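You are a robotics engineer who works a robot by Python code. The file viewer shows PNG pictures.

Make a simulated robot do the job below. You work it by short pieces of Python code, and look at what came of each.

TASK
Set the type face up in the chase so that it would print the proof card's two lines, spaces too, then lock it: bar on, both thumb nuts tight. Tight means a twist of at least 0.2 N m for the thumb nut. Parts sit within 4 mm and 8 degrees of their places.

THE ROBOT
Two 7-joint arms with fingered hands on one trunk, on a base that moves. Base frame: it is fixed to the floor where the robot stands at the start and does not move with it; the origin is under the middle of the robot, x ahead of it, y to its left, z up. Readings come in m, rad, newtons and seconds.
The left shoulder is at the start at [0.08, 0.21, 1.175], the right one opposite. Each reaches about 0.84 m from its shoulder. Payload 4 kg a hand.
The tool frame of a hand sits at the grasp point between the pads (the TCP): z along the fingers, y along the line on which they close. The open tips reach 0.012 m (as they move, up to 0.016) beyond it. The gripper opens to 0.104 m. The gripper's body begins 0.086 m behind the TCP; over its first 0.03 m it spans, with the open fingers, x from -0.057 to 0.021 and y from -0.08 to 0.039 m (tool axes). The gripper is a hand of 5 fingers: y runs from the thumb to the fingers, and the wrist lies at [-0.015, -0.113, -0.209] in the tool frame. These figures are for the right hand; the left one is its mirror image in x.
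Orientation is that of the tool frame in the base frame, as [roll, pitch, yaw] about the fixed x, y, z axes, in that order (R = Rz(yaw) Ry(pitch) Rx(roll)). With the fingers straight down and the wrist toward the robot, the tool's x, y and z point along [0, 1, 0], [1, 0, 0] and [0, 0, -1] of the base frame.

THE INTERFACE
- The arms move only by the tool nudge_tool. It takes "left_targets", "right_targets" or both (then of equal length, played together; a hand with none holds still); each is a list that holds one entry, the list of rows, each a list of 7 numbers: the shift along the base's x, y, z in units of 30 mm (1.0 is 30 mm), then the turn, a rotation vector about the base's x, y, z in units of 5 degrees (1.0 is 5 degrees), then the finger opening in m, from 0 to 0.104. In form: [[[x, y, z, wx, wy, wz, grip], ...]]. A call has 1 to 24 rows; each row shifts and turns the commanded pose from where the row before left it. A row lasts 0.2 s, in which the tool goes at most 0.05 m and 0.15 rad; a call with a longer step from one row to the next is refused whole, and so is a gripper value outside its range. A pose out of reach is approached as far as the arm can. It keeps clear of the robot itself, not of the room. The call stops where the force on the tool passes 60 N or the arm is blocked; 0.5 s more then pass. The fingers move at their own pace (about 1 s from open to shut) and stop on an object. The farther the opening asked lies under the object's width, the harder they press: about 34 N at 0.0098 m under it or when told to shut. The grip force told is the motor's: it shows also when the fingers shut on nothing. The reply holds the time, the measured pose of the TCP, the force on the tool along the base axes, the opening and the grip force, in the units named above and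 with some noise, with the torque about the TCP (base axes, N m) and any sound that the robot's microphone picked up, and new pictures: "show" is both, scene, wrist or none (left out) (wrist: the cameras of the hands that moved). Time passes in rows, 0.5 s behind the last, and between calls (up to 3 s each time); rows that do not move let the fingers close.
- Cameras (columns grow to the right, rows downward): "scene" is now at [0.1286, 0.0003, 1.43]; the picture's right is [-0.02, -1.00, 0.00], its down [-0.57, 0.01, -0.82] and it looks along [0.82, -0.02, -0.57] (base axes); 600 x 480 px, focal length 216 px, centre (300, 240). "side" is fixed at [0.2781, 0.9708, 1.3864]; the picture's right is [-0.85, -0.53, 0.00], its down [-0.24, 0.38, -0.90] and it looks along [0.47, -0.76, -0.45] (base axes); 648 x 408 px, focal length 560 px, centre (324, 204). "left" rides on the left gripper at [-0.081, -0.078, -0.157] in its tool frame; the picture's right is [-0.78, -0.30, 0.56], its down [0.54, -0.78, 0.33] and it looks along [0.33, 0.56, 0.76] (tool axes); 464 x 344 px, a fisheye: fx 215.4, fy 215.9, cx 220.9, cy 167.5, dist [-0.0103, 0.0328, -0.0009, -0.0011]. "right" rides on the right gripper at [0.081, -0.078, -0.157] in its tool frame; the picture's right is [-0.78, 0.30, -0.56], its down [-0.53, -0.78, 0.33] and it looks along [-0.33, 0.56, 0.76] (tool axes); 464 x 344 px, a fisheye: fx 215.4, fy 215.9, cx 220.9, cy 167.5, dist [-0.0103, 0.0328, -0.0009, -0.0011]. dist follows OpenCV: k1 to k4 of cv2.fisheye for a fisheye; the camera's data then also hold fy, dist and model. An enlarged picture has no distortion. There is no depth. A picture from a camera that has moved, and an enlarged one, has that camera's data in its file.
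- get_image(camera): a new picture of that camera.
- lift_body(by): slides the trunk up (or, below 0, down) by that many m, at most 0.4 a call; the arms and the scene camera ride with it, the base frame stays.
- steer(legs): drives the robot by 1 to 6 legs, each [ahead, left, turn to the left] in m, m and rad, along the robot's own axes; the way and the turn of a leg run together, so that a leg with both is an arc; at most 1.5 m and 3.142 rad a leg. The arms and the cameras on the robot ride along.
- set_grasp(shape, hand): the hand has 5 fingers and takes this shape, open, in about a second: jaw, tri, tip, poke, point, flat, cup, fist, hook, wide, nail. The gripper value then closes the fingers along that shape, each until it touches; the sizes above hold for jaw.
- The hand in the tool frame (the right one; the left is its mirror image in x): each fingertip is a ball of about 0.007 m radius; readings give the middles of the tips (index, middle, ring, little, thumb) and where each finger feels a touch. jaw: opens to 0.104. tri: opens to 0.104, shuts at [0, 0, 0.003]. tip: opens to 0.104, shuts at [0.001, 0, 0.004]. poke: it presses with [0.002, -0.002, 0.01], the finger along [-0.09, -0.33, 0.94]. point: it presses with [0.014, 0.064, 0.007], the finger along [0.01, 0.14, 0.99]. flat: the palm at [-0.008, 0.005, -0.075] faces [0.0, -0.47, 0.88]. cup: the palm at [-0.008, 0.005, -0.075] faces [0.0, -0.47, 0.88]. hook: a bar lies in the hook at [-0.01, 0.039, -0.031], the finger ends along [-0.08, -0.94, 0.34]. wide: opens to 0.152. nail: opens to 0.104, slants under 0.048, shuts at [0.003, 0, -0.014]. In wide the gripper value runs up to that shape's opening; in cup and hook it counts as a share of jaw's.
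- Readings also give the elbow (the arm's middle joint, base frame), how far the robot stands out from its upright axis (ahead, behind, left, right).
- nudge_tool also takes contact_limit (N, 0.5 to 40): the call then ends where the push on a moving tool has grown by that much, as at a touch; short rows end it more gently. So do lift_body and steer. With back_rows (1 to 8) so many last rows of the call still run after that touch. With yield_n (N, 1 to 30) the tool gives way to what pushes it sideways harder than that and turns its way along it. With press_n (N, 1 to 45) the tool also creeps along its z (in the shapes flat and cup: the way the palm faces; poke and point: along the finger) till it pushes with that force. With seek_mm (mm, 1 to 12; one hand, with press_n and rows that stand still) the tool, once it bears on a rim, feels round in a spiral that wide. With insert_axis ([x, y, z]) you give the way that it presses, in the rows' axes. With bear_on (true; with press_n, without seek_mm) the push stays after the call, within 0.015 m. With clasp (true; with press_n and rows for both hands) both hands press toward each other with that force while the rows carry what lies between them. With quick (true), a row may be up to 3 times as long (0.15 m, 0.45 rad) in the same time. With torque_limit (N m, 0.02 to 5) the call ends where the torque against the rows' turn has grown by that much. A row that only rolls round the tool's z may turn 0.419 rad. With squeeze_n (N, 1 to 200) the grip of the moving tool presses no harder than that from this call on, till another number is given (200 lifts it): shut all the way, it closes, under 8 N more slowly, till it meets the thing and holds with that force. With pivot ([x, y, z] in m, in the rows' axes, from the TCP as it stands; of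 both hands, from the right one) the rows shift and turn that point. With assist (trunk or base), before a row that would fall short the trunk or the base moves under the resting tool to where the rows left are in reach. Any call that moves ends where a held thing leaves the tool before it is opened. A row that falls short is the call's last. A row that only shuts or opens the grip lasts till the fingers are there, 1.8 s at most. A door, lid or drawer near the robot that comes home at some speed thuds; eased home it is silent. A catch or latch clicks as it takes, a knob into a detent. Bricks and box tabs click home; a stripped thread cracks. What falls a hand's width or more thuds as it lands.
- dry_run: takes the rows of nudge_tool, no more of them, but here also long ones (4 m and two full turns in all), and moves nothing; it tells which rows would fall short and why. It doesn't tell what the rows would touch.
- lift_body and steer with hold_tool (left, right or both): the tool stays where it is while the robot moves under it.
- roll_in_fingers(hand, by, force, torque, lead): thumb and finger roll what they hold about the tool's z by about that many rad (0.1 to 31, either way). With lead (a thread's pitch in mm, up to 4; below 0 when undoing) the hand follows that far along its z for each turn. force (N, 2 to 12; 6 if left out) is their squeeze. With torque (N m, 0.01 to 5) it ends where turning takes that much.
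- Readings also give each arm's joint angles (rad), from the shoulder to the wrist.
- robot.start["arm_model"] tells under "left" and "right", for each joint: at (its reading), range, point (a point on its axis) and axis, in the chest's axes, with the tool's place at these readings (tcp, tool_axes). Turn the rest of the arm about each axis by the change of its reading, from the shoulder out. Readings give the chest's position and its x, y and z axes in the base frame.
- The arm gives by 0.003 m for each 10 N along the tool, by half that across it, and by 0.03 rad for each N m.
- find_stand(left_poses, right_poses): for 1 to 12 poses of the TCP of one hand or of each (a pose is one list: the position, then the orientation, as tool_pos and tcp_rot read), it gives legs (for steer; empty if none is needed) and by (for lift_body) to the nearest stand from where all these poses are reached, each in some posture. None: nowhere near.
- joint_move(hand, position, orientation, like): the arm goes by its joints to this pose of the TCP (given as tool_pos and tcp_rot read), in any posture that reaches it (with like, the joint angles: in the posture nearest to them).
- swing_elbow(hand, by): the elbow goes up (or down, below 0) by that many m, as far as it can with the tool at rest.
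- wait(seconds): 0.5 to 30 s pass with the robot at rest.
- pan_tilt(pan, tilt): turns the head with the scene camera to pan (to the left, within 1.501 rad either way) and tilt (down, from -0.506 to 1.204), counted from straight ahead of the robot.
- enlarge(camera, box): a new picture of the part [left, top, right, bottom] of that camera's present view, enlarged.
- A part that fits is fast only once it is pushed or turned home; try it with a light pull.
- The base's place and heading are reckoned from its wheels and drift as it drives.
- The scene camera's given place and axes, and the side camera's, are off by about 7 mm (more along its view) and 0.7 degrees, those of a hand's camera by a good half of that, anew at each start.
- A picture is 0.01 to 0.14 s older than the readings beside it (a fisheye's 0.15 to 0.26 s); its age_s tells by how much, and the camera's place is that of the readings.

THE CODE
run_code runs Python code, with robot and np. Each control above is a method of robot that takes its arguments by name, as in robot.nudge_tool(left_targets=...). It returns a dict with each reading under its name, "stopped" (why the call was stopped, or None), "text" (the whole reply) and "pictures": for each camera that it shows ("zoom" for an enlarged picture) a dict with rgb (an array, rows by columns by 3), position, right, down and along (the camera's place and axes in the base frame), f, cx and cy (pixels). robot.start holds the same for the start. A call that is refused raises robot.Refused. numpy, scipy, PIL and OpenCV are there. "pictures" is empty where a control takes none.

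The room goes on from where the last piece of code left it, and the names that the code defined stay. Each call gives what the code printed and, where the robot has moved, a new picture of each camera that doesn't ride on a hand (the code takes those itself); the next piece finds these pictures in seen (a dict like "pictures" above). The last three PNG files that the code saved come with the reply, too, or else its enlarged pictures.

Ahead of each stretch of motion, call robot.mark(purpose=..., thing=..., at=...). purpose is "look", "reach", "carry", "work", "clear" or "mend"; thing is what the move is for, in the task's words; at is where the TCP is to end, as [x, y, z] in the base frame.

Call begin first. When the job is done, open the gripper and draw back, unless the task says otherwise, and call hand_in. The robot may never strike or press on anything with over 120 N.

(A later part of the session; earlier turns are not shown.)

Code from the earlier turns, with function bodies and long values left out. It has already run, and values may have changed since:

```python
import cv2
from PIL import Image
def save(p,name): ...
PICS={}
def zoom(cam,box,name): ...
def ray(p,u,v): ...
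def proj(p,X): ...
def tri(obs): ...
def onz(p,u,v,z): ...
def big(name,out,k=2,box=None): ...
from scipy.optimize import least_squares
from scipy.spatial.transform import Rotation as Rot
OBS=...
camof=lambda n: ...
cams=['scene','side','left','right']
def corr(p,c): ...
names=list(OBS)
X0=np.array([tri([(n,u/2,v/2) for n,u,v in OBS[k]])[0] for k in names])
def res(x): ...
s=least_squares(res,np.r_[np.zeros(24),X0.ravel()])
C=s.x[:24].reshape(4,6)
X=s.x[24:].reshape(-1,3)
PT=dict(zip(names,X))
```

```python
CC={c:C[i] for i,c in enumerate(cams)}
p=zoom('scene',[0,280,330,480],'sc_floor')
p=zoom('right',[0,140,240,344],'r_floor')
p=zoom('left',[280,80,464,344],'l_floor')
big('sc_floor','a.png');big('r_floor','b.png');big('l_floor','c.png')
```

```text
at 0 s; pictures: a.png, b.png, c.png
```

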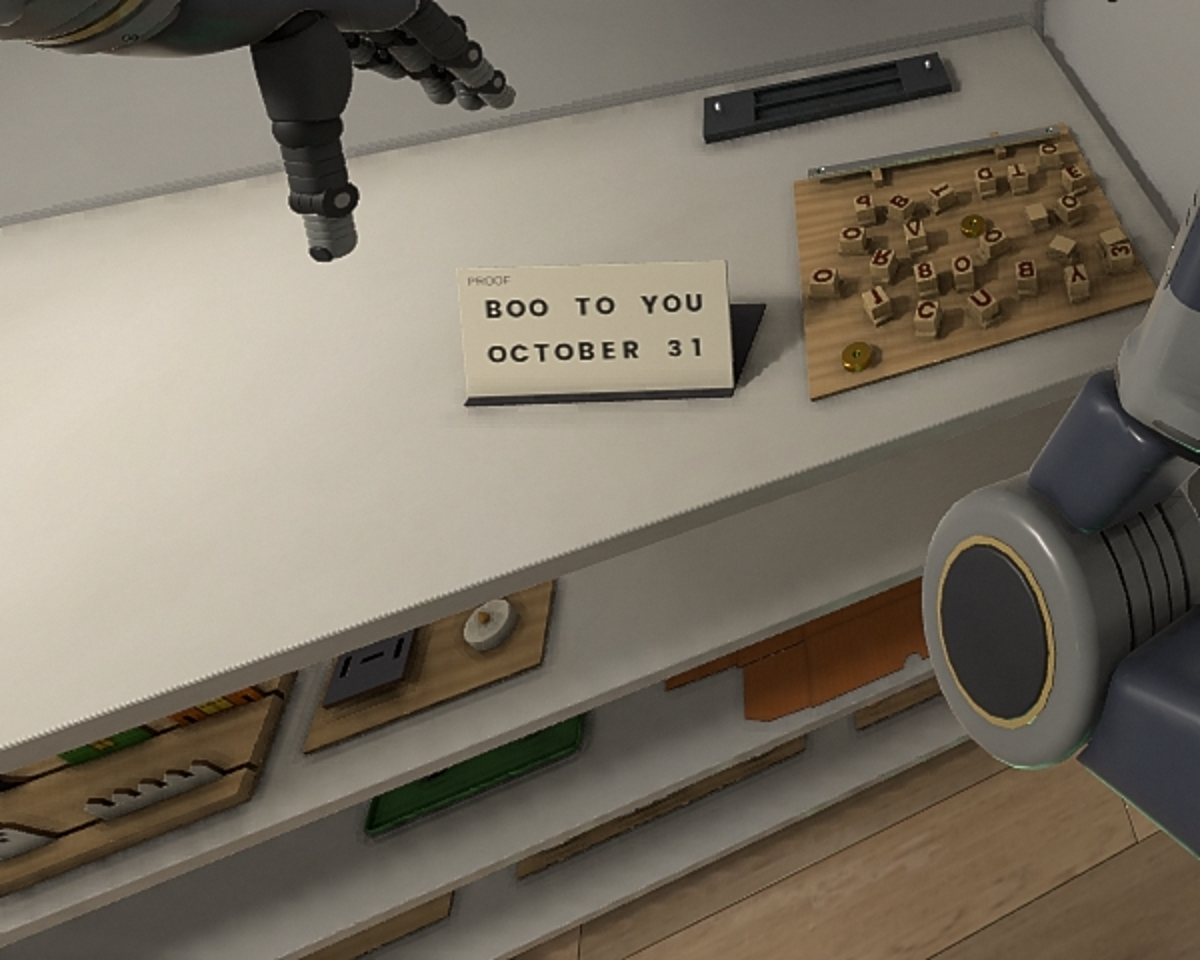

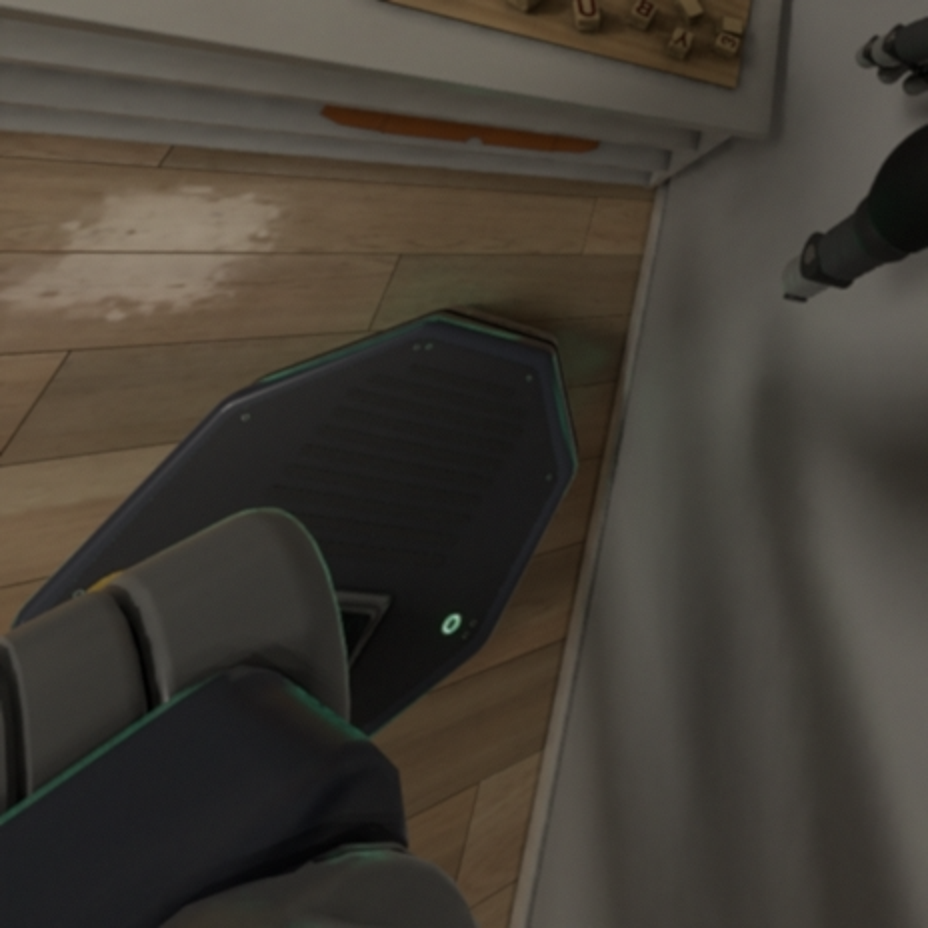

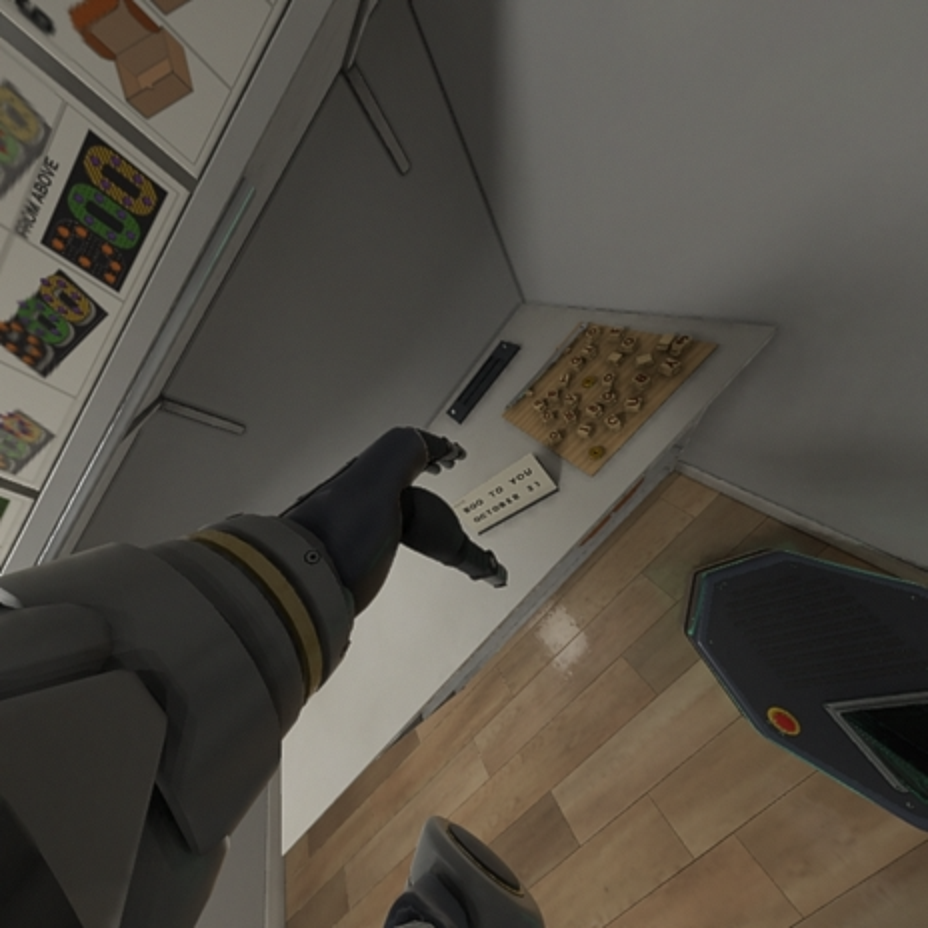

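```python
def cp(n): return corr(PICS[n],CC[camof(n)])
TH=np.radians(20.0)
def uv(P): 
    P=np.asarray(P);return np.round([P[0]*np.cos(TH)+P[1]*np.sin(TH),-P[0]*np.sin(TH)+P[1]*np.cos(TH),P[2]],4)
def oz(n,u,v,z): return onz(cp(n),u/2,v/2,z)
print('table edge',[uv(oz('sc_floor',*q,0.84)) for q in[(0,747),(600,540),(1110,370)]])
print('back edge',[uv(oz('sc_floor',*q,0.84)) for q in[(0,228),(600,113),(1030,28)]])
print('right edge',[uv(oz('sc_floor',*q,0.84)) for q in[(1030,28),(1170,235)]],uv(oz('r_floor',768,133,.84)),uv(oz('l_floor',775,327,.84)))
print('floor cab',[uv(oz('sc_floor',*q,0.0)) for q in[(510,958),(968,742)]],[uv(oz('r_floor',*q,0)) for q in[(0,132),(652,188)]],uv(oz('l_floor',676,472,0)))
print('skirt',[uv(oz('r_floor',*q,0)) for q in[(652,200),(590,520),(510,925)]])
for z in(0.15,0.2,0.25,0.3):
  print('base',z,[np.round(oz('r_floor',*q,z)[:2],3).tolist() for q in[(20,615),(222,403),(440,312),(556,345),(577,465),(482,648)]],[np.round(oz('l_floor',*q,z)[:2],3).tolist() for q in[(690,632),(696,572),(768,550),(758,728)]])
PICS['sc0']=robot.start['pictures']['scene'];PICS['sd0']=robot.start['pictures']['side']
print('shelf',tri([(cp('sc0'),247,109),(cp('l_floor'),347/2,68/2)]),uv(tri([(cp('sc0'),247,109),(cp('l_floor'),347/2,68/2)])[0]))
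print('shelf bracket end',tri([(cp('sc0'),251,141),(cp('l_floor'),405/2,172/2)]))
print('shelf front',tri([(cp('sc0'),139,99),(cp('l_floor'),195/2,185/2)]))
print('card',[ (uv(tri(o)[0]),tri(o)[1]) for o in ([(cp('sc_floor'),726/2,260/2),(cp('sd0'),388,253)],[(cp('sc_floor'),457/2,268/2),(cp('sd0'),309,337)])])
print('card foot',[uv(oz('sc_floor',*q,0.843)) for q in[(765,305),(733,395),(465,404)]])
for k in names:print(k,uv(PT[k]))
```

```text
table edge [array([0.5035, 0.5225, 0.84  ]), array([0.507 , 0.1984, 0.84  ]), array([ 0.5055, -0.2033,  0.84  ])]
back edge [array([1.0969, 0.836 , 0.84  ]), array([1.0963, 0.2625, 0.84  ]), array([ 1.103 , -0.3172,  0.84  ])]
right edge [array([ 1.103 , -0.3172,  0.84  ]), array([ 0.6353, -0.3246,  0.84  ])] [ 0.5155 -0.3279  0.84  ] [ 0.5168 -0.3282  0.84  ]
floor cab [array([0.5492, 0.57  , 0.    ]), array([ 0.5535, -0.0097,  0.    ])] [array([0.5385, 0.6512, 0.    ]), array([ 0.546 , -0.3285,  0.    ])] [ 0.5293 -0.3313  0.    ]
skirt [array([ 0.5133, -0.3351,  0.    ]), array([-0.157, -0.347,  0.   ]), array([-0.6543, -0.3535,  0.    ])]
base 0.15 [[-0.131, 0.257], [0.077, 0.258], [0.25, 0.1], [0.253, -0.111], [0.091, -0.265], [-0.137, -0.265]] [[0.106, 0.233], [0.254, 0.1], [0.252, -0.105], [-0.118, 0.236]]
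base 0.2 [[-0.108, 0.245], [0.092, 0.246], [0.257, 0.095], [0.26, -0.107], [0.104, -0.254], [-0.113, -0.253]] [[0.117, 0.235], [0.259, 0.107], [0.257, -0.089], [-0.098, 0.238]]
base 0.25 [[-0.084, 0.233], [0.106, 0.234], [0.264, 0.09], [0.267, -0.102], [0.118, -0.243], [-0.09, -0.242]] [[0.128, 0.237], [0.264, 0.114], [0.262, -0.073], [-0.077, 0.239]]
base 0.3 [[-0.06, 0.222], [0.121, 0.222], [0.271, 0.085], [0.274, -0.098], [0.132, -0.231], [-0.066, -0.231]] [[0.139, 0.239], [0.269, 0.122], [0.267, -0.057], [-0.057, 0.241]]
shelf (array([1.11677576, 0.19785469, 1.38480691]), array([4.2, 4.2])) [ 1.1171 -0.196   1.3848]
shelf bracket end (array([1.13185011, 0.19867137, 1.26265591]), array([1.1, 1.1]))
shelf front (array([0.80649971, 0.41743384, 1.42029556]), array([1.7, 1.7]))
card [(array([0.6552, 0.0873, 0.941 ]), array([0.4, 0.4])), (array([0.7272, 0.2975, 0.9407]), array([0.6, 0.6]))]
card foot [array([0.6887, 0.0767, 0.843 ]), array([0.5967, 0.106 , 0.843 ]), array([0.6692, 0.3169, 0.843 ])]
cA [1.0583 0.1336 0.8558]
cB [0.9743 0.1329 0.8558]
cC [ 0.9762 -0.1691  0.8561]
cD [ 1.0599 -0.1688  0.8559]
sL [1.0158 0.1135 0.8718]
sR [ 1.0177 -0.1493  0.8715]
bBL [0.8598 0.0387 0.8456]
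bBR [ 0.8548 -0.2846  0.8453]
bFL [0.5675 0.0435 0.8455]
bFR [ 0.563  -0.2782  0.8455]
n1 [0.5914 0.0021 0.8554]
n2 [ 0.7128 -0.1329  0.8553]
hL [0.8447 0.0077 0.8648]
hR [ 0.8228 -0.254   0.8643]
O1 [ 0.7826 -0.241   0.8701]
O2 [ 0.6916 -0.2328  0.87  ]
O3 [ 0.6719 -0.1449  0.8701]
O4 [ 0.6463 -0.1072  0.8701]
O5 [ 0.7266 -0.0135  0.8702]
O6 [0.6797 0.0191 0.8701]
pAL [1.0502 0.0743 0.8558]
pAR [ 1.0516 -0.1099  0.8558]
at 0 s; pictures: none, as the robot has not moved
```

```python
TOP={
'P':[(237,299),(293,293),(303,333),(246,342)],
'B1':[(345,323),(385,292),(435,316),(396,349)],
'T1':[(482,283),(537,254),(570,276),(514,309)],
'D':[(636,210),(690,202),(704,241),(648,249)],
'T2':[(745,199),(797,191),(812,230),(758,239)],
'O1':[(851,128),(913,126),(917,162),(851,163)],
'E':[(924,211),(970,197),(1003,233),(957,249)],
'O5':[(200,404),(272,401),(266,441),(191,444)],
'V':[(403,389),(459,381),(472,426),(412,435)],
'O3':[(652,430),(712,403),(744,430),(682,461)],
'S1':[(803,330),(857,321),(877,361),(820,372)],
'O2':[(906,307),(955,290),(991,326),(942,346)],
'S2':[(881,463),(912,427),(973,449),(943,485)],
'S3':[(1044,421),(1106,400),(1139,437),(1075,458)],
'3':[(1072,465),(1146,456),(1160,499),(1084,510)],
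'R':[(311,475),(372,481),(351,536),(290,527)],
'8':[(433,521),(495,513),(509,565),(444,574)],
'O4':[(561,501),(622,494),(630,545),(566,552)],
'B2':[(771,517),(833,513),(839,567),(774,572)],
'Y':[(934,534),(996,526),(1013,580),(947,588)],
'O6':[(102,541),(181,537),(173,584),(91,589)],
'1':[(264,615),(321,595),(357,644),(297,666)],
'C':[(451,646),(517,644),(507,705),(438,706)],
'U':[(612,631),(666,602),(711,646),(655,677)]}
# rough image direction of the letter's top
UPD={'P':(0,-1),'B1':(-1,1),'T1':(-1,.5),'D':(0,-1),'T2':(0,1),'O1':(1,0),'E':(.5,1),'O5':(1,0),'V':(0,-1),'O3':(1,-.5),'S1':(0,-1),'O2':(-.5,-1),'S2':(-1,-.3),'S3':(1,-.3),'3':(1,0),'R':(-.3,1),'8':(0,-1),'O4':(0,-1),'B2':(0,-1),'Y':(0,1),'O6':(1,0),'1':(.5,1),'C':(0,1),'U':(-1,-1)}
PC={}
for k,q in TOP.items():
    z=0.8685 if k[0]!='S' else 0.8625
    P=np.array([oz('sc_board',*a,z) for a in q]);c=P.mean(0)
    e1=(P[1]-P[0]+P[2]-P[3])/2;e2=(P[3]-P[0]+P[2]-P[1])/2
    L,Wd=(e1,e2) if np.linalg.norm(e1)>np.linalg.norm(e2) else (e2,e1)
    qc=np.mean(q,0);d=oz('sc_board',*(qc+10*np.array(UPD[k])),z)-c
    if d@L<0:L=-L
    Wp=np.array([Wd[1],-Wd[0],0]);Wp*=np.sign(Wp@L)
    a=np.arctan2(*(L+Wp)[1::-1])
    PC[k]=np.array([c[0],c[1],a])
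    print(k,uv(c),round(np.linalg.norm(L)*1000,1),round(np.linalg.norm(Wd)*1000,1),'up angle (table)',round((np.degrees(a-TH)+180)%360-180,1))
```

```text
P [ 0.7718 -0.0309  0.8685] 20.8 17.6 up angle (table) -4.2
B1 [ 0.7563 -0.0666  0.8685] 21.8 17.7 up angle (table) -143.7
T1 [ 0.7591 -0.111   0.8685] 21.7 17.0 up angle (table) 113.9
D [ 0.7687 -0.1615  0.8685] 20.9 18.4 up angle (table) -5.4
T2 [ 0.7609 -0.1969  0.8685] 21.3 18.0 up angle (table) 174.6
O1 [ 0.7834 -0.2416  0.8685] 22.2 19.6 up angle (table) -107.9
E [ 0.7346 -0.2536  0.8685] 22.1 17.0 up angle (table) -172.0
O5 [ 0.728  -0.0137  0.8685] 22.1 17.1 up angle (table) -106.4
V [ 0.7117 -0.073   0.8685] 20.8 17.5 up angle (table) -4.9
O3 [ 0.6731 -0.1451  0.8685] 21.1 16.2 up angle (table) -73.4
S1 [ 0.6991 -0.1983  0.8625] 20.1 18.0 up angle (table) -3.5
O2 [ 0.693  -0.2332  0.8685] 21.2 17.7 up angle (table) 10.8
S2 [ 0.6436 -0.2085  0.8625] 21.0 17.4 up angle (table) 40.9
S3 [ 0.6362 -0.2592  0.8625] 21.5 18.4 up angle (table) -83.6
3 [ 0.6077 -0.2552  0.8685] 22.7 18.0 up angle (table) -100.8
R [ 0.6831 -0.0366  0.8685] 21.2 18.8 up angle (table) 152.4
8 [ 0.6533 -0.0719  0.8685] 21.3 18.1 up angle (table) -5.8
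O4 [ 0.6479 -0.1073  0.8685] 20.3 18.1 up angle (table) -10.2
B2 [ 0.6187 -0.1622  0.8685] 21.0 18.3 up angle (table) -14.7
Y [ 0.5959 -0.2056  0.8685] 20.9 18.6 up angle (table) 170.0
O6 [0.6806 0.0189 0.8685] 22.7 18.0 up angle (table) -105.5
1 [ 0.6377 -0.0238  0.8685] 22.4 16.4 up angle (table) -168.1
C [ 0.605  -0.0646  0.8685] 20.7 18.4 up angle (table) 160.2
U [ 0.5991 -0.1145  0.8685] 21.2 17.6 up angle (table) 18.3
at 0 s; pictures: none, as the robot has not moved
```

```python
from scipy.ndimage import gaussian_filter,map_coordinates
def Rz(a): return np.array([[np.cos(a),-np.sin(a),0],[np.sin(a),np.cos(a),0],[0,0,1.]])
# box: (centre, R, half)
SG=np.array([[a,b,c] for a in(-1,1) for b in(-1,1) for c in(-1,1)],float)
ED=[(i,j) for i in range(8) for j in range(i+1,8) if np.sum(SG[i]!=SG[j])==1]
def hidden(o,P,boxes,eps=0.0004):
    h=np.zeros(len(P),bool)
    for c,R,hf in boxes:
        ol=(o-c)@R;Pl=(P-c)@R;d=Pl-ol
        hf=np.maximum(np.array(hf)-eps,1e-5)
        with np.errstate(divide='ignore',invalid='ignore'):
            t1=(-hf-ol)/d;t2=(hf-ol)/d
        tn=np.minimum(t1,t2).max(1);tf=np.maximum(t1,t2).min(1)
        h|=(tn<tf)&(tn<1)&(tf>0)
    return h
def edgepts(boxes,n=6,lo=0.15):
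    P=[];T=[];ts=np.linspace(lo,1-lo,n)[:,None]
    for c,R,hf in boxes:
        V=c+(SG*hf)@R.T
        for i,j in ED:
            P.append(V[i]+ts*(V[j]-V[i]));T.append(np.tile((V[j]-V[i])/np.linalg.norm(V[j]-V[i]),(n,1)))
    return np.vstack(P),np.vstack(T)
DIM=np.array([0.022,0.018,0.0235,0.030,0.007,0.0175,0.8455]) # Lb,W,H,Lf,Hf,Hspace,z0
def pboxes(k,pose,D=None,z0=None):
    D=DIM if D is None else D
    z0=D[6] if z0 is None else z0
    H=D[5] if k[0]=='S' else D[2];R=Rz(pose[2])
    return [(np.array([pose[0],pose[1],z0+D[4]/2]),R,np.array([D[3],D[1],D[4]])/2),
            (np.array([pose[0],pose[1],z0+(H+D[4])/2]),R,np.array([D[0],D[1],H-D[4]])/2)]
_G={}
def gimg(p,sig=0.8):
    key=id(p['rgb'])
    if key not in _G:
        im=np.asarray(p['rgb']).astype(float)
        red=gaussian_filter((im[...,0]>2.0*im[...,1]+8).astype(float),1.2)
        _G[key]=(np.log(gaussian_filter(im.mean(2),sig)+6),red,p['rgb'])
    return _G[key][:2]
def match(p,P,T,rng=4,minG=0.015):
    g,red=gimg(p);q=proj(p,P);t=proj(p,P+1e-4*T)-q;t/=np.linalg.norm(t,axis=1)[:,None]+1e-12
    n=np.stack([-t[:,1],t[:,0]],1);ss=np.arange(-rng,rng+.01,.25)
    S=q[:,None]+n[:,None]*ss[None,:,None]
    def smp(I,S): return map_coordinates(I,[S[...,1]-.5,S[...,0]-.5],order=1,mode='nearest')
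    G=0
    for a in(-1.5,0,1.5):
        Sa=S+a*t[:,None];G=G+(smp(g,Sa+.5*n[:,None])-smp(g,Sa-.5*n[:,None]))/3
    G=np.abs(G)*(smp(red,S)<0.06)
    sc=G*np.exp(-(ss/rng)**2*1.0);i=sc.argmax(1);Gm=G[np.arange(len(i)),i]
    ic=np.clip(i,1,len(ss)-2);ar=np.arange(len(i))
    ok=(Gm>minG)&(i>0)&(i<len(ss)-1)&(G[ar,ic-1]>0)&(G[ar,ic+1]>0)&(q[:,0]>4)&(q[:,1]>4)&(q[:,0]<g.shape[1]-4)&(q[:,1]<g.shape[0]-4)
    return q+n*ss[i][:,None],n,ok,np.minimum(Gm/0.06,1)
def overlay(p,boxes,out,k=2,occ=None,box=None,gain=1.0,pts=None):
    im=np.clip(np.asarray(p['rgb'])*float(gain),0,255).astype(np.uint8)
    x0=y0=0
    if box: x0,y0=box[:2];im=im[box[1]:box[3],box[0]:box[2]]
    im=cv2.resize(im,None,fx=k,fy=k,interpolation=cv2.INTER_CUBIC)
    if boxes:
        P,T=edgepts(boxes,n=14,lo=0.0);P=P[~hidden(p['position'],P,boxes+(occ or []))]
        for u,v in (proj(p,P)-[x0,y0])*k:
            if abs(u)<5000 and abs(v)<5000: cv2.circle(im,(int(u),int(v)),1,(0,255,255),-1)
    if pts is not None:
        for u,v in (proj(p,np.array(pts))-[x0,y0])*k:
            if abs(u)<5000 and abs(v)<5000: cv2.drawMarker(im,(int(u),int(v)),(0,255,0),cv2.MARKER_CROSS,14,1)
    Image.fromarray(im).save(out)
views=['sc_board','sd_b1','sd_b2','sd_b3','sd_b4','l_board']
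keys=list(PC)
x=np.r_[DIM,np.array([PC[k] for k in keys]).ravel(),np.zeros(6)]
def unpack(x): return x[:7],x[7:7+3*len(keys)].reshape(-1,3),x[-6:].reshape(3,2)
def allb(x):
    D,Q,_=unpack(x);return [b for k,q in zip(keys,Q) for b in pboxes(k,q,D)]
def vp(n,x):
    p=cp(n);o=unpack(x)[2][cams.index(camof(n))];p['cx']=p['cx']+o[0];p['cy']=p['cy']+o[1];return p
for it,rng in enumerate([6,5,4,3,2.5,2]):
    B=allb(x);P,T=edgepts(B);M=[]
    for n in views:
        p=vp(n,x);vis=~hidden(p['position'],P,B);q,nn,ok,w=match(p,P,T,rng*(1.5 if n[:2]=='sd' else 1));ok&=vis
        M.append((n,np.where(ok)[0],q[ok],nn[ok],w[ok]))
    def f(y):
        P,_=edgepts(allb(y));r=[((proj(vp(n,y),P[i])-q)*nn).sum(1)*w*(0.6 if n[:2]=='sd' else 1) for n,i,q,nn,w in M]
        return np.r_[np.concatenate(r),y[-6:]*1.0,(y[6]-0.8455)*3000]
    s=least_squares(f,x,loss='soft_l1',f_scale=0.5,x_scale=np.r_[np.full(7,1e-3),np.tile([1e-3,1e-3,.05],len(keys)),np.ones(6)],max_nfev=5);x=s.x
    print(np.round(x[:7]*1000,2),np.round(x[-6:],2),np.sqrt(np.mean(s.fun**2)))
overlay(vp('sc_board',x),allb(x),'a.png');overlay(vp('sd_b2',x),allb(x),'b.png')
```

```text
[ 22.02  18.21  22.11  30.14   6.67  15.76 846.37] [ 0.02  0.45  1.9  -0.27  0.33  0.3 ] 1.6171289414713415
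[ 21.99  18.16  21.94  30.13   6.78  15.61 846.71] [ 0.07  0.44  1.12 -0.37  0.18  0.31] 1.1822094211628282
[ 22.    18.13  21.87  30.14   6.77  15.57 846.81] [ 0.09  0.47  1.13 -0.31  0.18  0.34] 0.9472085757486816
[ 22.    18.12  21.83  30.19   6.77  15.59 846.89] [ 0.01  0.37  0.67 -0.16  0.05  0.32] 0.7031978244242865
[ 22.    18.09  21.79  30.2    6.76  15.56 846.95] [-0.2   0.43  0.55  0.13 -0.03  0.36] 0.5843261402145622
[ 22.01  18.08  21.76  30.22   6.74  15.56 847.01] [-0.21  0.4   0.33  0.22 -0.08  0.35] 0.474453546426695
at 0 s; pictures: a.png, b.png
```

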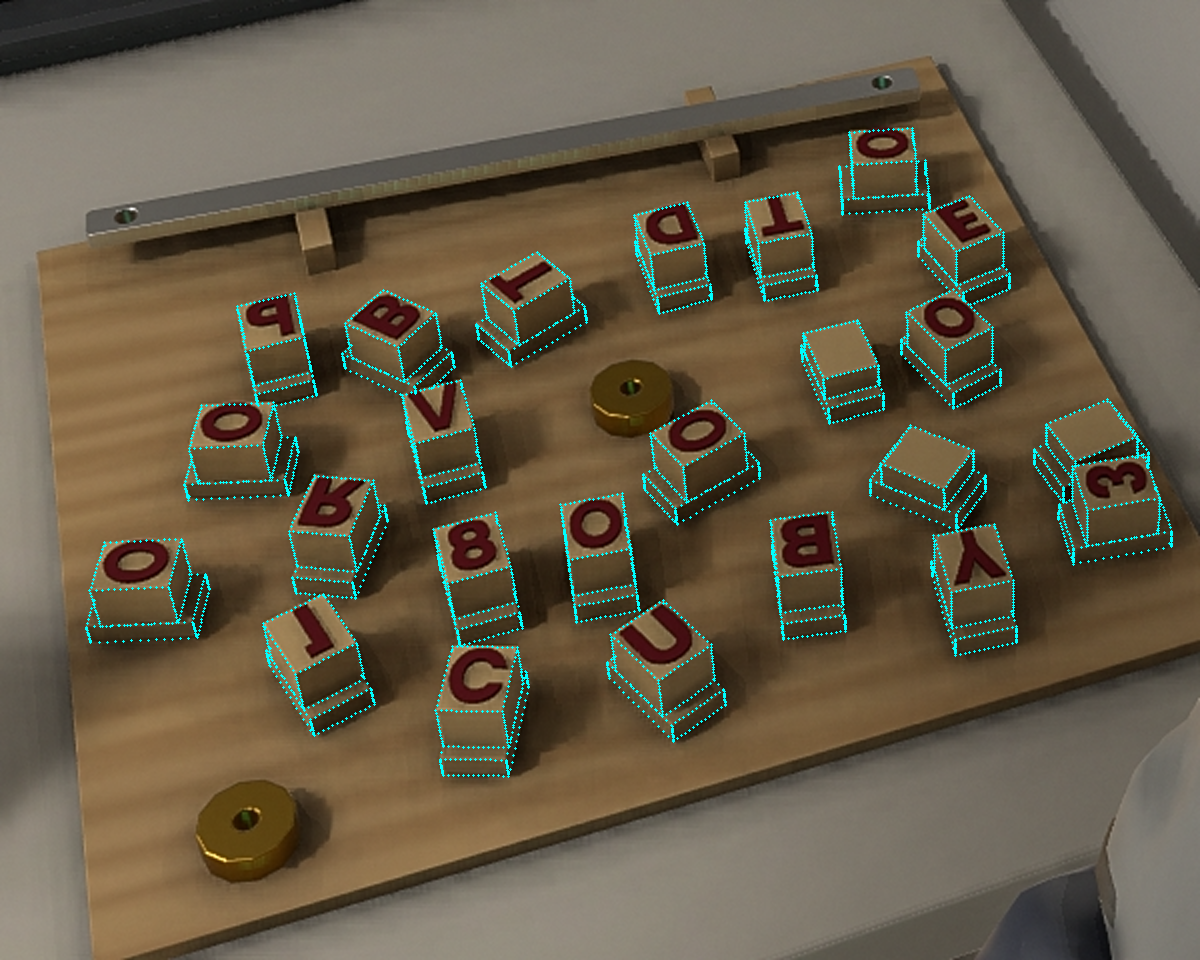

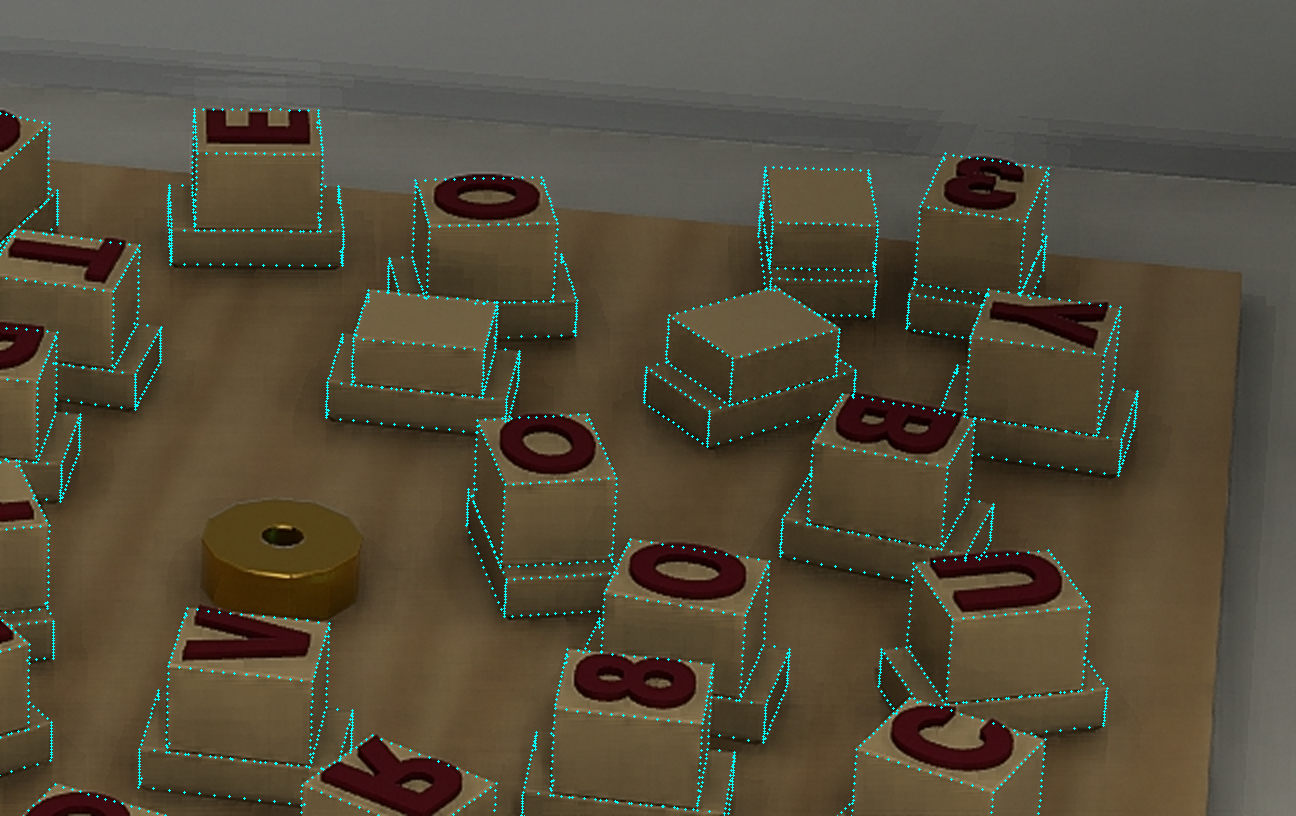

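```python
D_,Q_,off_=unpack(x)
for k,q in zip(keys,Q_):
    PC[k]=q.copy();print(k,uv([q[0],q[1],0])[:2],round((np.degrees(q[2]-TH)+180)%360-180,1))
DIM=np.array([0.022,0.018,0.023,0.030,0.008,0.017,0.8457])
def cboxes(c):
    x0,y0,a,zt,L,Wd,Lp,Wp,rib,dep,H=c;R=Rz(a);o=np.array([x0,y0,zt])
    wall=(Wd-2*Wp-rib)/2
    B=[((0,0,-(H+dep)/2),(Wd,L,H-dep))]
    for s in(-1,1):
        B.append(((0,s*(L+Lp)/4,-dep/2),(Wd,(L-Lp)/2,dep)))
        B.append(((s*(Wd-wall)/2,0,-dep/2),(wall,Lp,dep)))
    B.append(((0,0,-dep/2),(rib,Lp,dep)))
    return [(o+R@np.array(p),R,np.array(h)/2) for p,h in B]
cc=(PT['cA']+PT['cB']+PT['cC']+PT['cD'])/4
CH=np.array([cc[0],cc[1],np.radians(20.33),0.856,0.302,0.084,0.184,0.031,0.006,0.008,0.016])
zoom('side',[130,235,238,303],'sd_c1');zoom('side',[160,195,268,263],'sd_c2')
views=['sc_chase','sd_c1','sd_c2','l_chase','r_chase']
y=np.r_[CH,np.zeros(8)]
def vp2(n,y):
    p=cp(n);o=y[-8:].reshape(4,2)[cams.index(camof(n))];p['cx']=p['cx']+o[0];p['cy']=p['cy']+o[1];return p
for rng in[4,3,2.5,2,2]:
    B=cboxes(y[:11]);P,T=edgepts(B,n=20,lo=.08);M=[]
    for n in views:
        p=vp2(n,y);vis=~hidden(p['position'],P,B);q,nn,ok,w=match(p,P,T,rng*(1.5 if n[:2]=='sd' else 1),0.03);ok&=vis
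        M.append((n,np.where(ok)[0],q[ok],nn[ok],w[ok]))
    def f(y):
        P,_=edgepts(cboxes(y[:11]),n=20,lo=.08);r=[((proj(vp2(n,y),P[i])-q)*nn).sum(1)*w*(0.6 if n[:2]=='sd' else 1) for n,i,q,nn,w in M]
        return np.r_[np.concatenate(r),y[-8:]*1.0]
    s=least_squares(f,y,loss='soft_l1',f_scale=0.4,x_scale=np.r_[np.full(11,1e-3),np.ones(8)]);y=s.x
    print(np.round(y[:11]*1000,2),np.round(y[-8:],2),np.sqrt(np.mean(s.fun**2)))
CH=y[:11].copy()
overlay(vp2('sd_c1',y),cboxes(CH),'a.png',gain=2);overlay(vp2('sd_c1',y),[],'b.png',gain=2.5);overlay(vp2('sd_c2',y),[],'c.png',gain=2.5)
```

```text
P [ 0.7691 -0.0309] -0.4
B1 [ 0.757 -0.067] -140.9
T1 [ 0.7587 -0.111 ] 113.2
D [ 0.767  -0.1611] -0.4
T2 [ 0.7593 -0.1967] 175.2
O1 [ 0.7825 -0.2414] -105.3
E [ 0.7342 -0.2534] -169.8
O5 [ 0.7267 -0.0136] -107.7
V [ 0.7099 -0.0733] -0.3
O3 [ 0.6721 -0.145 ] -72.1
S1 [ 0.6976 -0.1985] -0.7
O2 [ 0.6916 -0.2332] 14.3
S2 [ 0.6434 -0.2086] 40.6
S3 [ 0.6357 -0.2594] -82.4
3 [ 0.6077 -0.2556] -98.2
R [ 0.6825 -0.0369] 152.6
8 [ 0.6513 -0.0722] -0.2
O4 [ 0.6464 -0.1073] -7.3
B2 [ 0.6178 -0.1624] -11.2
Y [ 0.5954 -0.2058] 173.4
O6 [0.6798 0.0189] -107.7
1 [ 0.6363 -0.0238] -164.4
C [ 0.6038 -0.0642] 157.7
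U [ 0.5987 -0.1145] 22.2
[962.53 331.38 356.44 855.94 302.43  84.64 184.61  31.12   5.94   7.49
  14.54] [-0.03  0.78  2.22  0.56  0.68  0.5  -0.12  0.82] 0.6791260744831166
[962.63 331.35 356.63 855.77 302.51  84.73 184.7   31.1    5.98   7.4
  14.27] [-0.18  0.73  2.3   0.36  0.61  0.52 -0.23  0.7 ] 0.5133180250290852
[962.69 331.33 356.67 855.74 302.53  84.75 184.72  31.07   6.02   7.38
  14.21] [-0.22  0.75  2.39  0.37  0.6   0.56 -0.27  0.67] 0.4440435124268518
[962.73 331.28 356.65 855.7  302.56  84.74 184.74  31.06   6.03   7.38
  14.16] [-0.3   0.74  2.33  0.34  0.55  0.58 -0.32  0.57] 0.3763040591088824
[962.73 331.26 356.63 855.68 302.57  84.74 184.74  31.05   6.04   7.38
  14.09] [-0.33  0.74  2.3   0.33  0.53  0.59 -0.33  0.53] 0.3728125208665649
at 0 s; pictures: a.png, b.png, c.png
```

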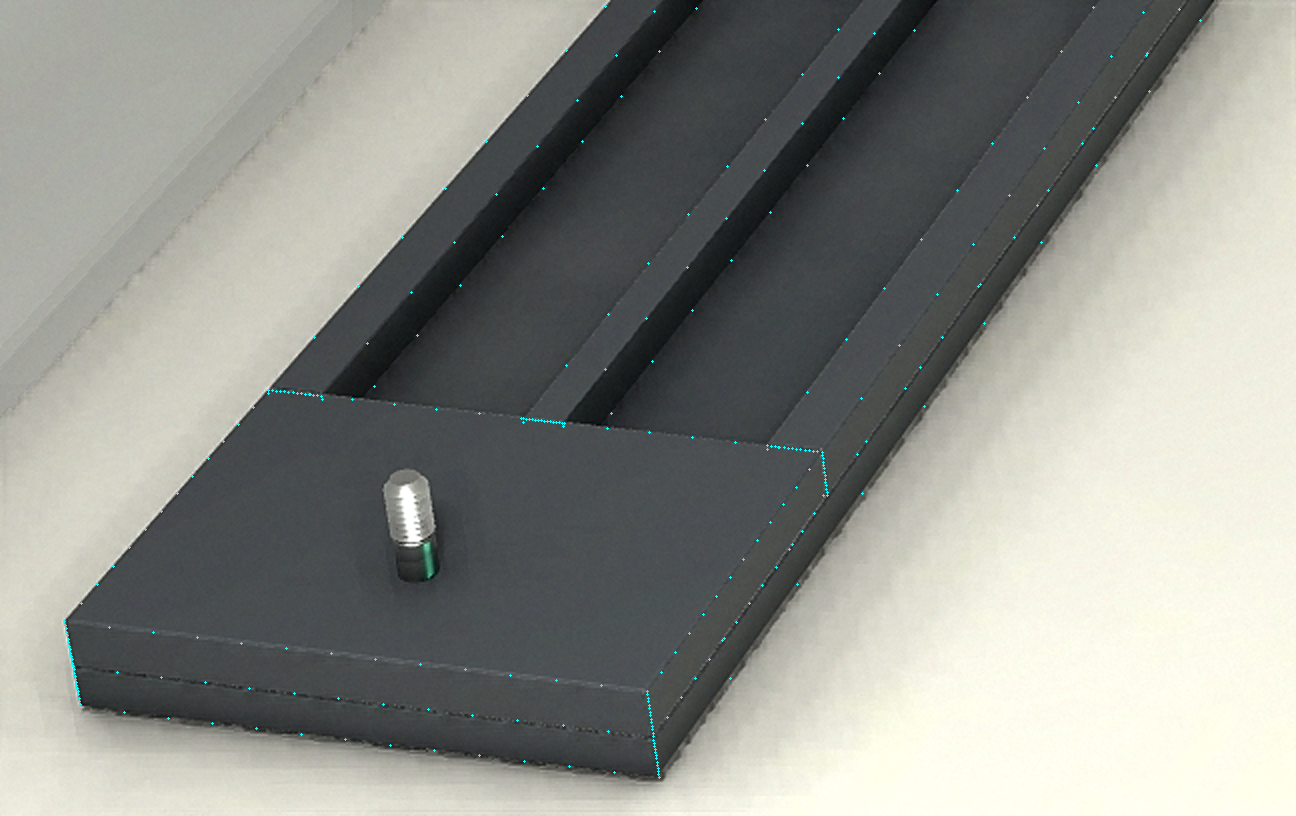

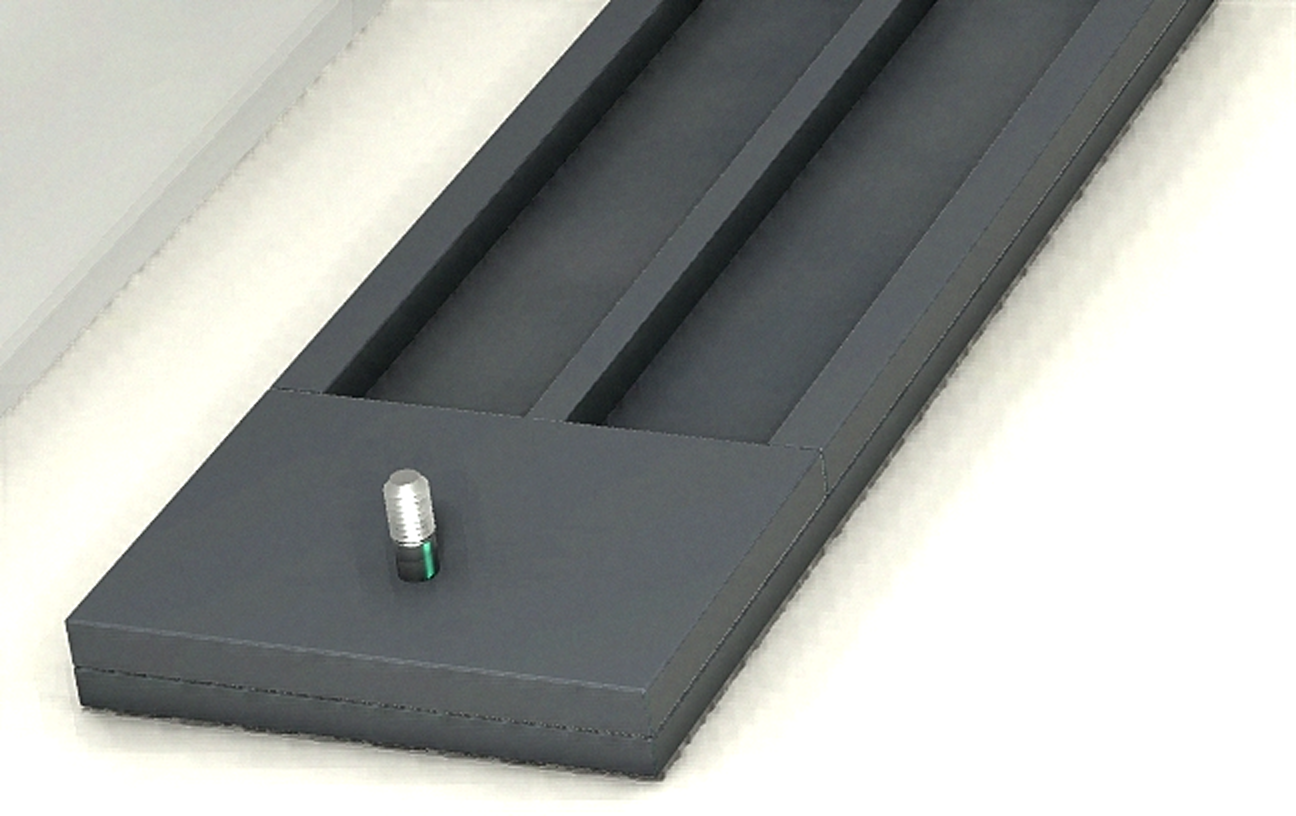

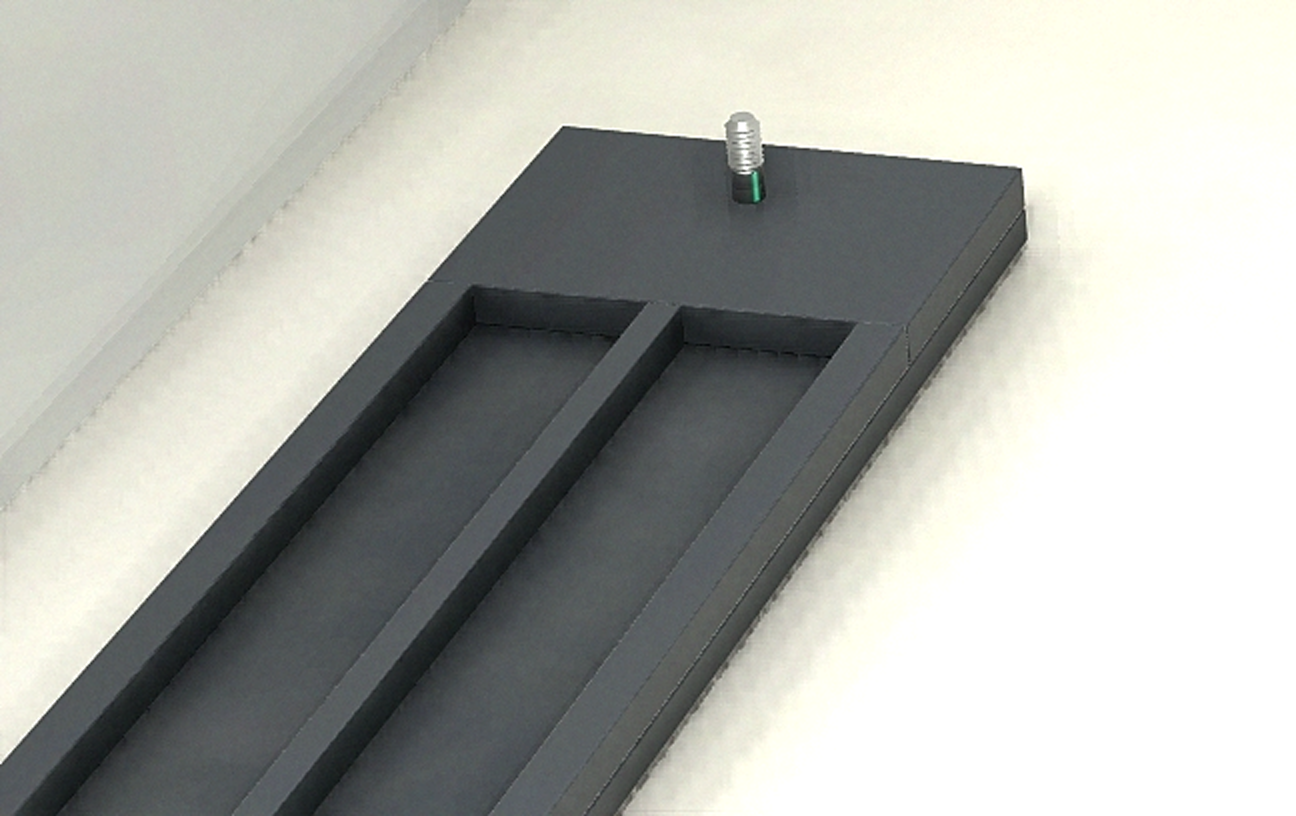

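```python
AM=robot.start['arm_model']
class Arm:
    def __init__(s,h):
        m=AM[h];s.h=h;s.q0=np.array(m['at']);s.lim=np.array(m['range']);s.p=np.array(m['point']);s.a=np.array(m['axis']);s.a/=np.linalg.norm(s.a,axis=1)[:,None]
        s.t=np.array(m['tcp']);U,_,V=np.linalg.svd(np.array(m['tool_axes']).T);s.R=U@V
        s.K=[np.array([[0,-a[2],a[1]],[a[2],0,-a[0]],[-a[1],a[0],0]]) for a in s.a];s.K2=[k@k for k in s.K]
    def fk(s,q):
        R=np.eye(3);t=np.zeros(3);P=[];A=[]
        for i in range(7):
            P.append(R@s.p[i]+t);A.append(R@s.a[i]);d=q[i]-s.q0[i]
            Ri=np.eye(3)+np.sin(d)*s.K[i]+(1-np.cos(d))*s.K2[i]
            t=t+R@(s.p[i]-Ri@s.p[i]);R=R@Ri
        return R@s.t+t,R@s.R,np.array(P),np.array(A)
    def ik(s,pos,Rt,q,it=80,mar=0.03):
        q=np.array(q,float)
        for _ in range(it):
            t,R,P,A=s.fk(q);e=np.r_[pos-t,0.3*Rot.from_matrix(Rt@R.T).as_rotvec()]
            if np.linalg.norm(e)<2e-4:return q,True
            J=np.vstack([np.cross(A,t-P).T,0.3*A.T]);w=np.ones(7)
            for _2 in range(2):
                Jw=J*w;dq=w*(Jw.T@np.linalg.solve(Jw@Jw.T+4e-4*np.eye(6),e))
                bad=((q+dq<s.lim[:,0]+mar)|(q+dq>s.lim[:,1]-mar))&((q<s.lim[:,0]+mar+1e-3)|(q>s.lim[:,1]-mar-1e-3))
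                if not bad.any():break
                w[bad]=0
            m=np.abs(dq).max()
            if m>.4:dq*=.4/m
            q=np.clip(q+dq,s.lim[:,0]+mar,s.lim[:,1]-mar)
        return q,False
ARM={h:Arm(h) for h in('left','right')}
print(np.round(ARM['left'].R,3))
for h in ARM:
    t,R,P,A=ARM[h].fk(np.zeros(7));print(h,np.round(t,3),np.round(R,2),np.round(P,3),np.round(A,2),sep='\n')
```

```text
[[ 0.     1.     0.004]
 [ 1.    -0.     0.002]
 [ 0.002  0.004 -1.   ]]
left
[ 0.044  0.194 -0.835]
[[ 0.   0.8 -0.6]
 [ 1.   0.   0. ]
 [ 0.  -0.6 -0.8]]
[[ 0.077  0.208  0.071]
 [ 0.077  0.208  0.001]
 [ 0.077  0.208 -0.089]
 [ 0.058  0.209 -0.299]
 [ 0.078  0.209 -0.395]
 [ 0.079  0.209 -0.599]
 [ 0.079  0.209 -0.669]]
[[-0. -0.  1.]
 [ 0. -1. -0.]
 [-0. -0.  1.]
 [ 0. -1. -0.]
 [-0. -0.  1.]
 [ 0. -1. -0.]
 [-0. -0.  1.]]
right
[ 0.044 -0.196 -0.836]
[[-0.   0.8 -0.6]
 [ 1.   0.   0. ]
 [ 0.  -0.6 -0.8]]
[[ 0.077 -0.212  0.07 ]
 [ 0.077 -0.212 -0.   ]
 [ 0.077 -0.212 -0.09 ]
 [ 0.058 -0.211 -0.3  ]
 [ 0.078 -0.211 -0.396]
 [ 0.079 -0.211 -0.6  ]
 [ 0.079 -0.211 -0.67 ]]
[[ 0.  0. -1.]
 [-0. -1. -0.]
 [ 0.  0. -1.]
 [ 0. -1. -0.]
 [ 0.  0. -1.]
 [ 0. -1. -0.]
 [ 0.  0. -1.]]
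at 0 s; pictures: none, as the robot has not moved
```

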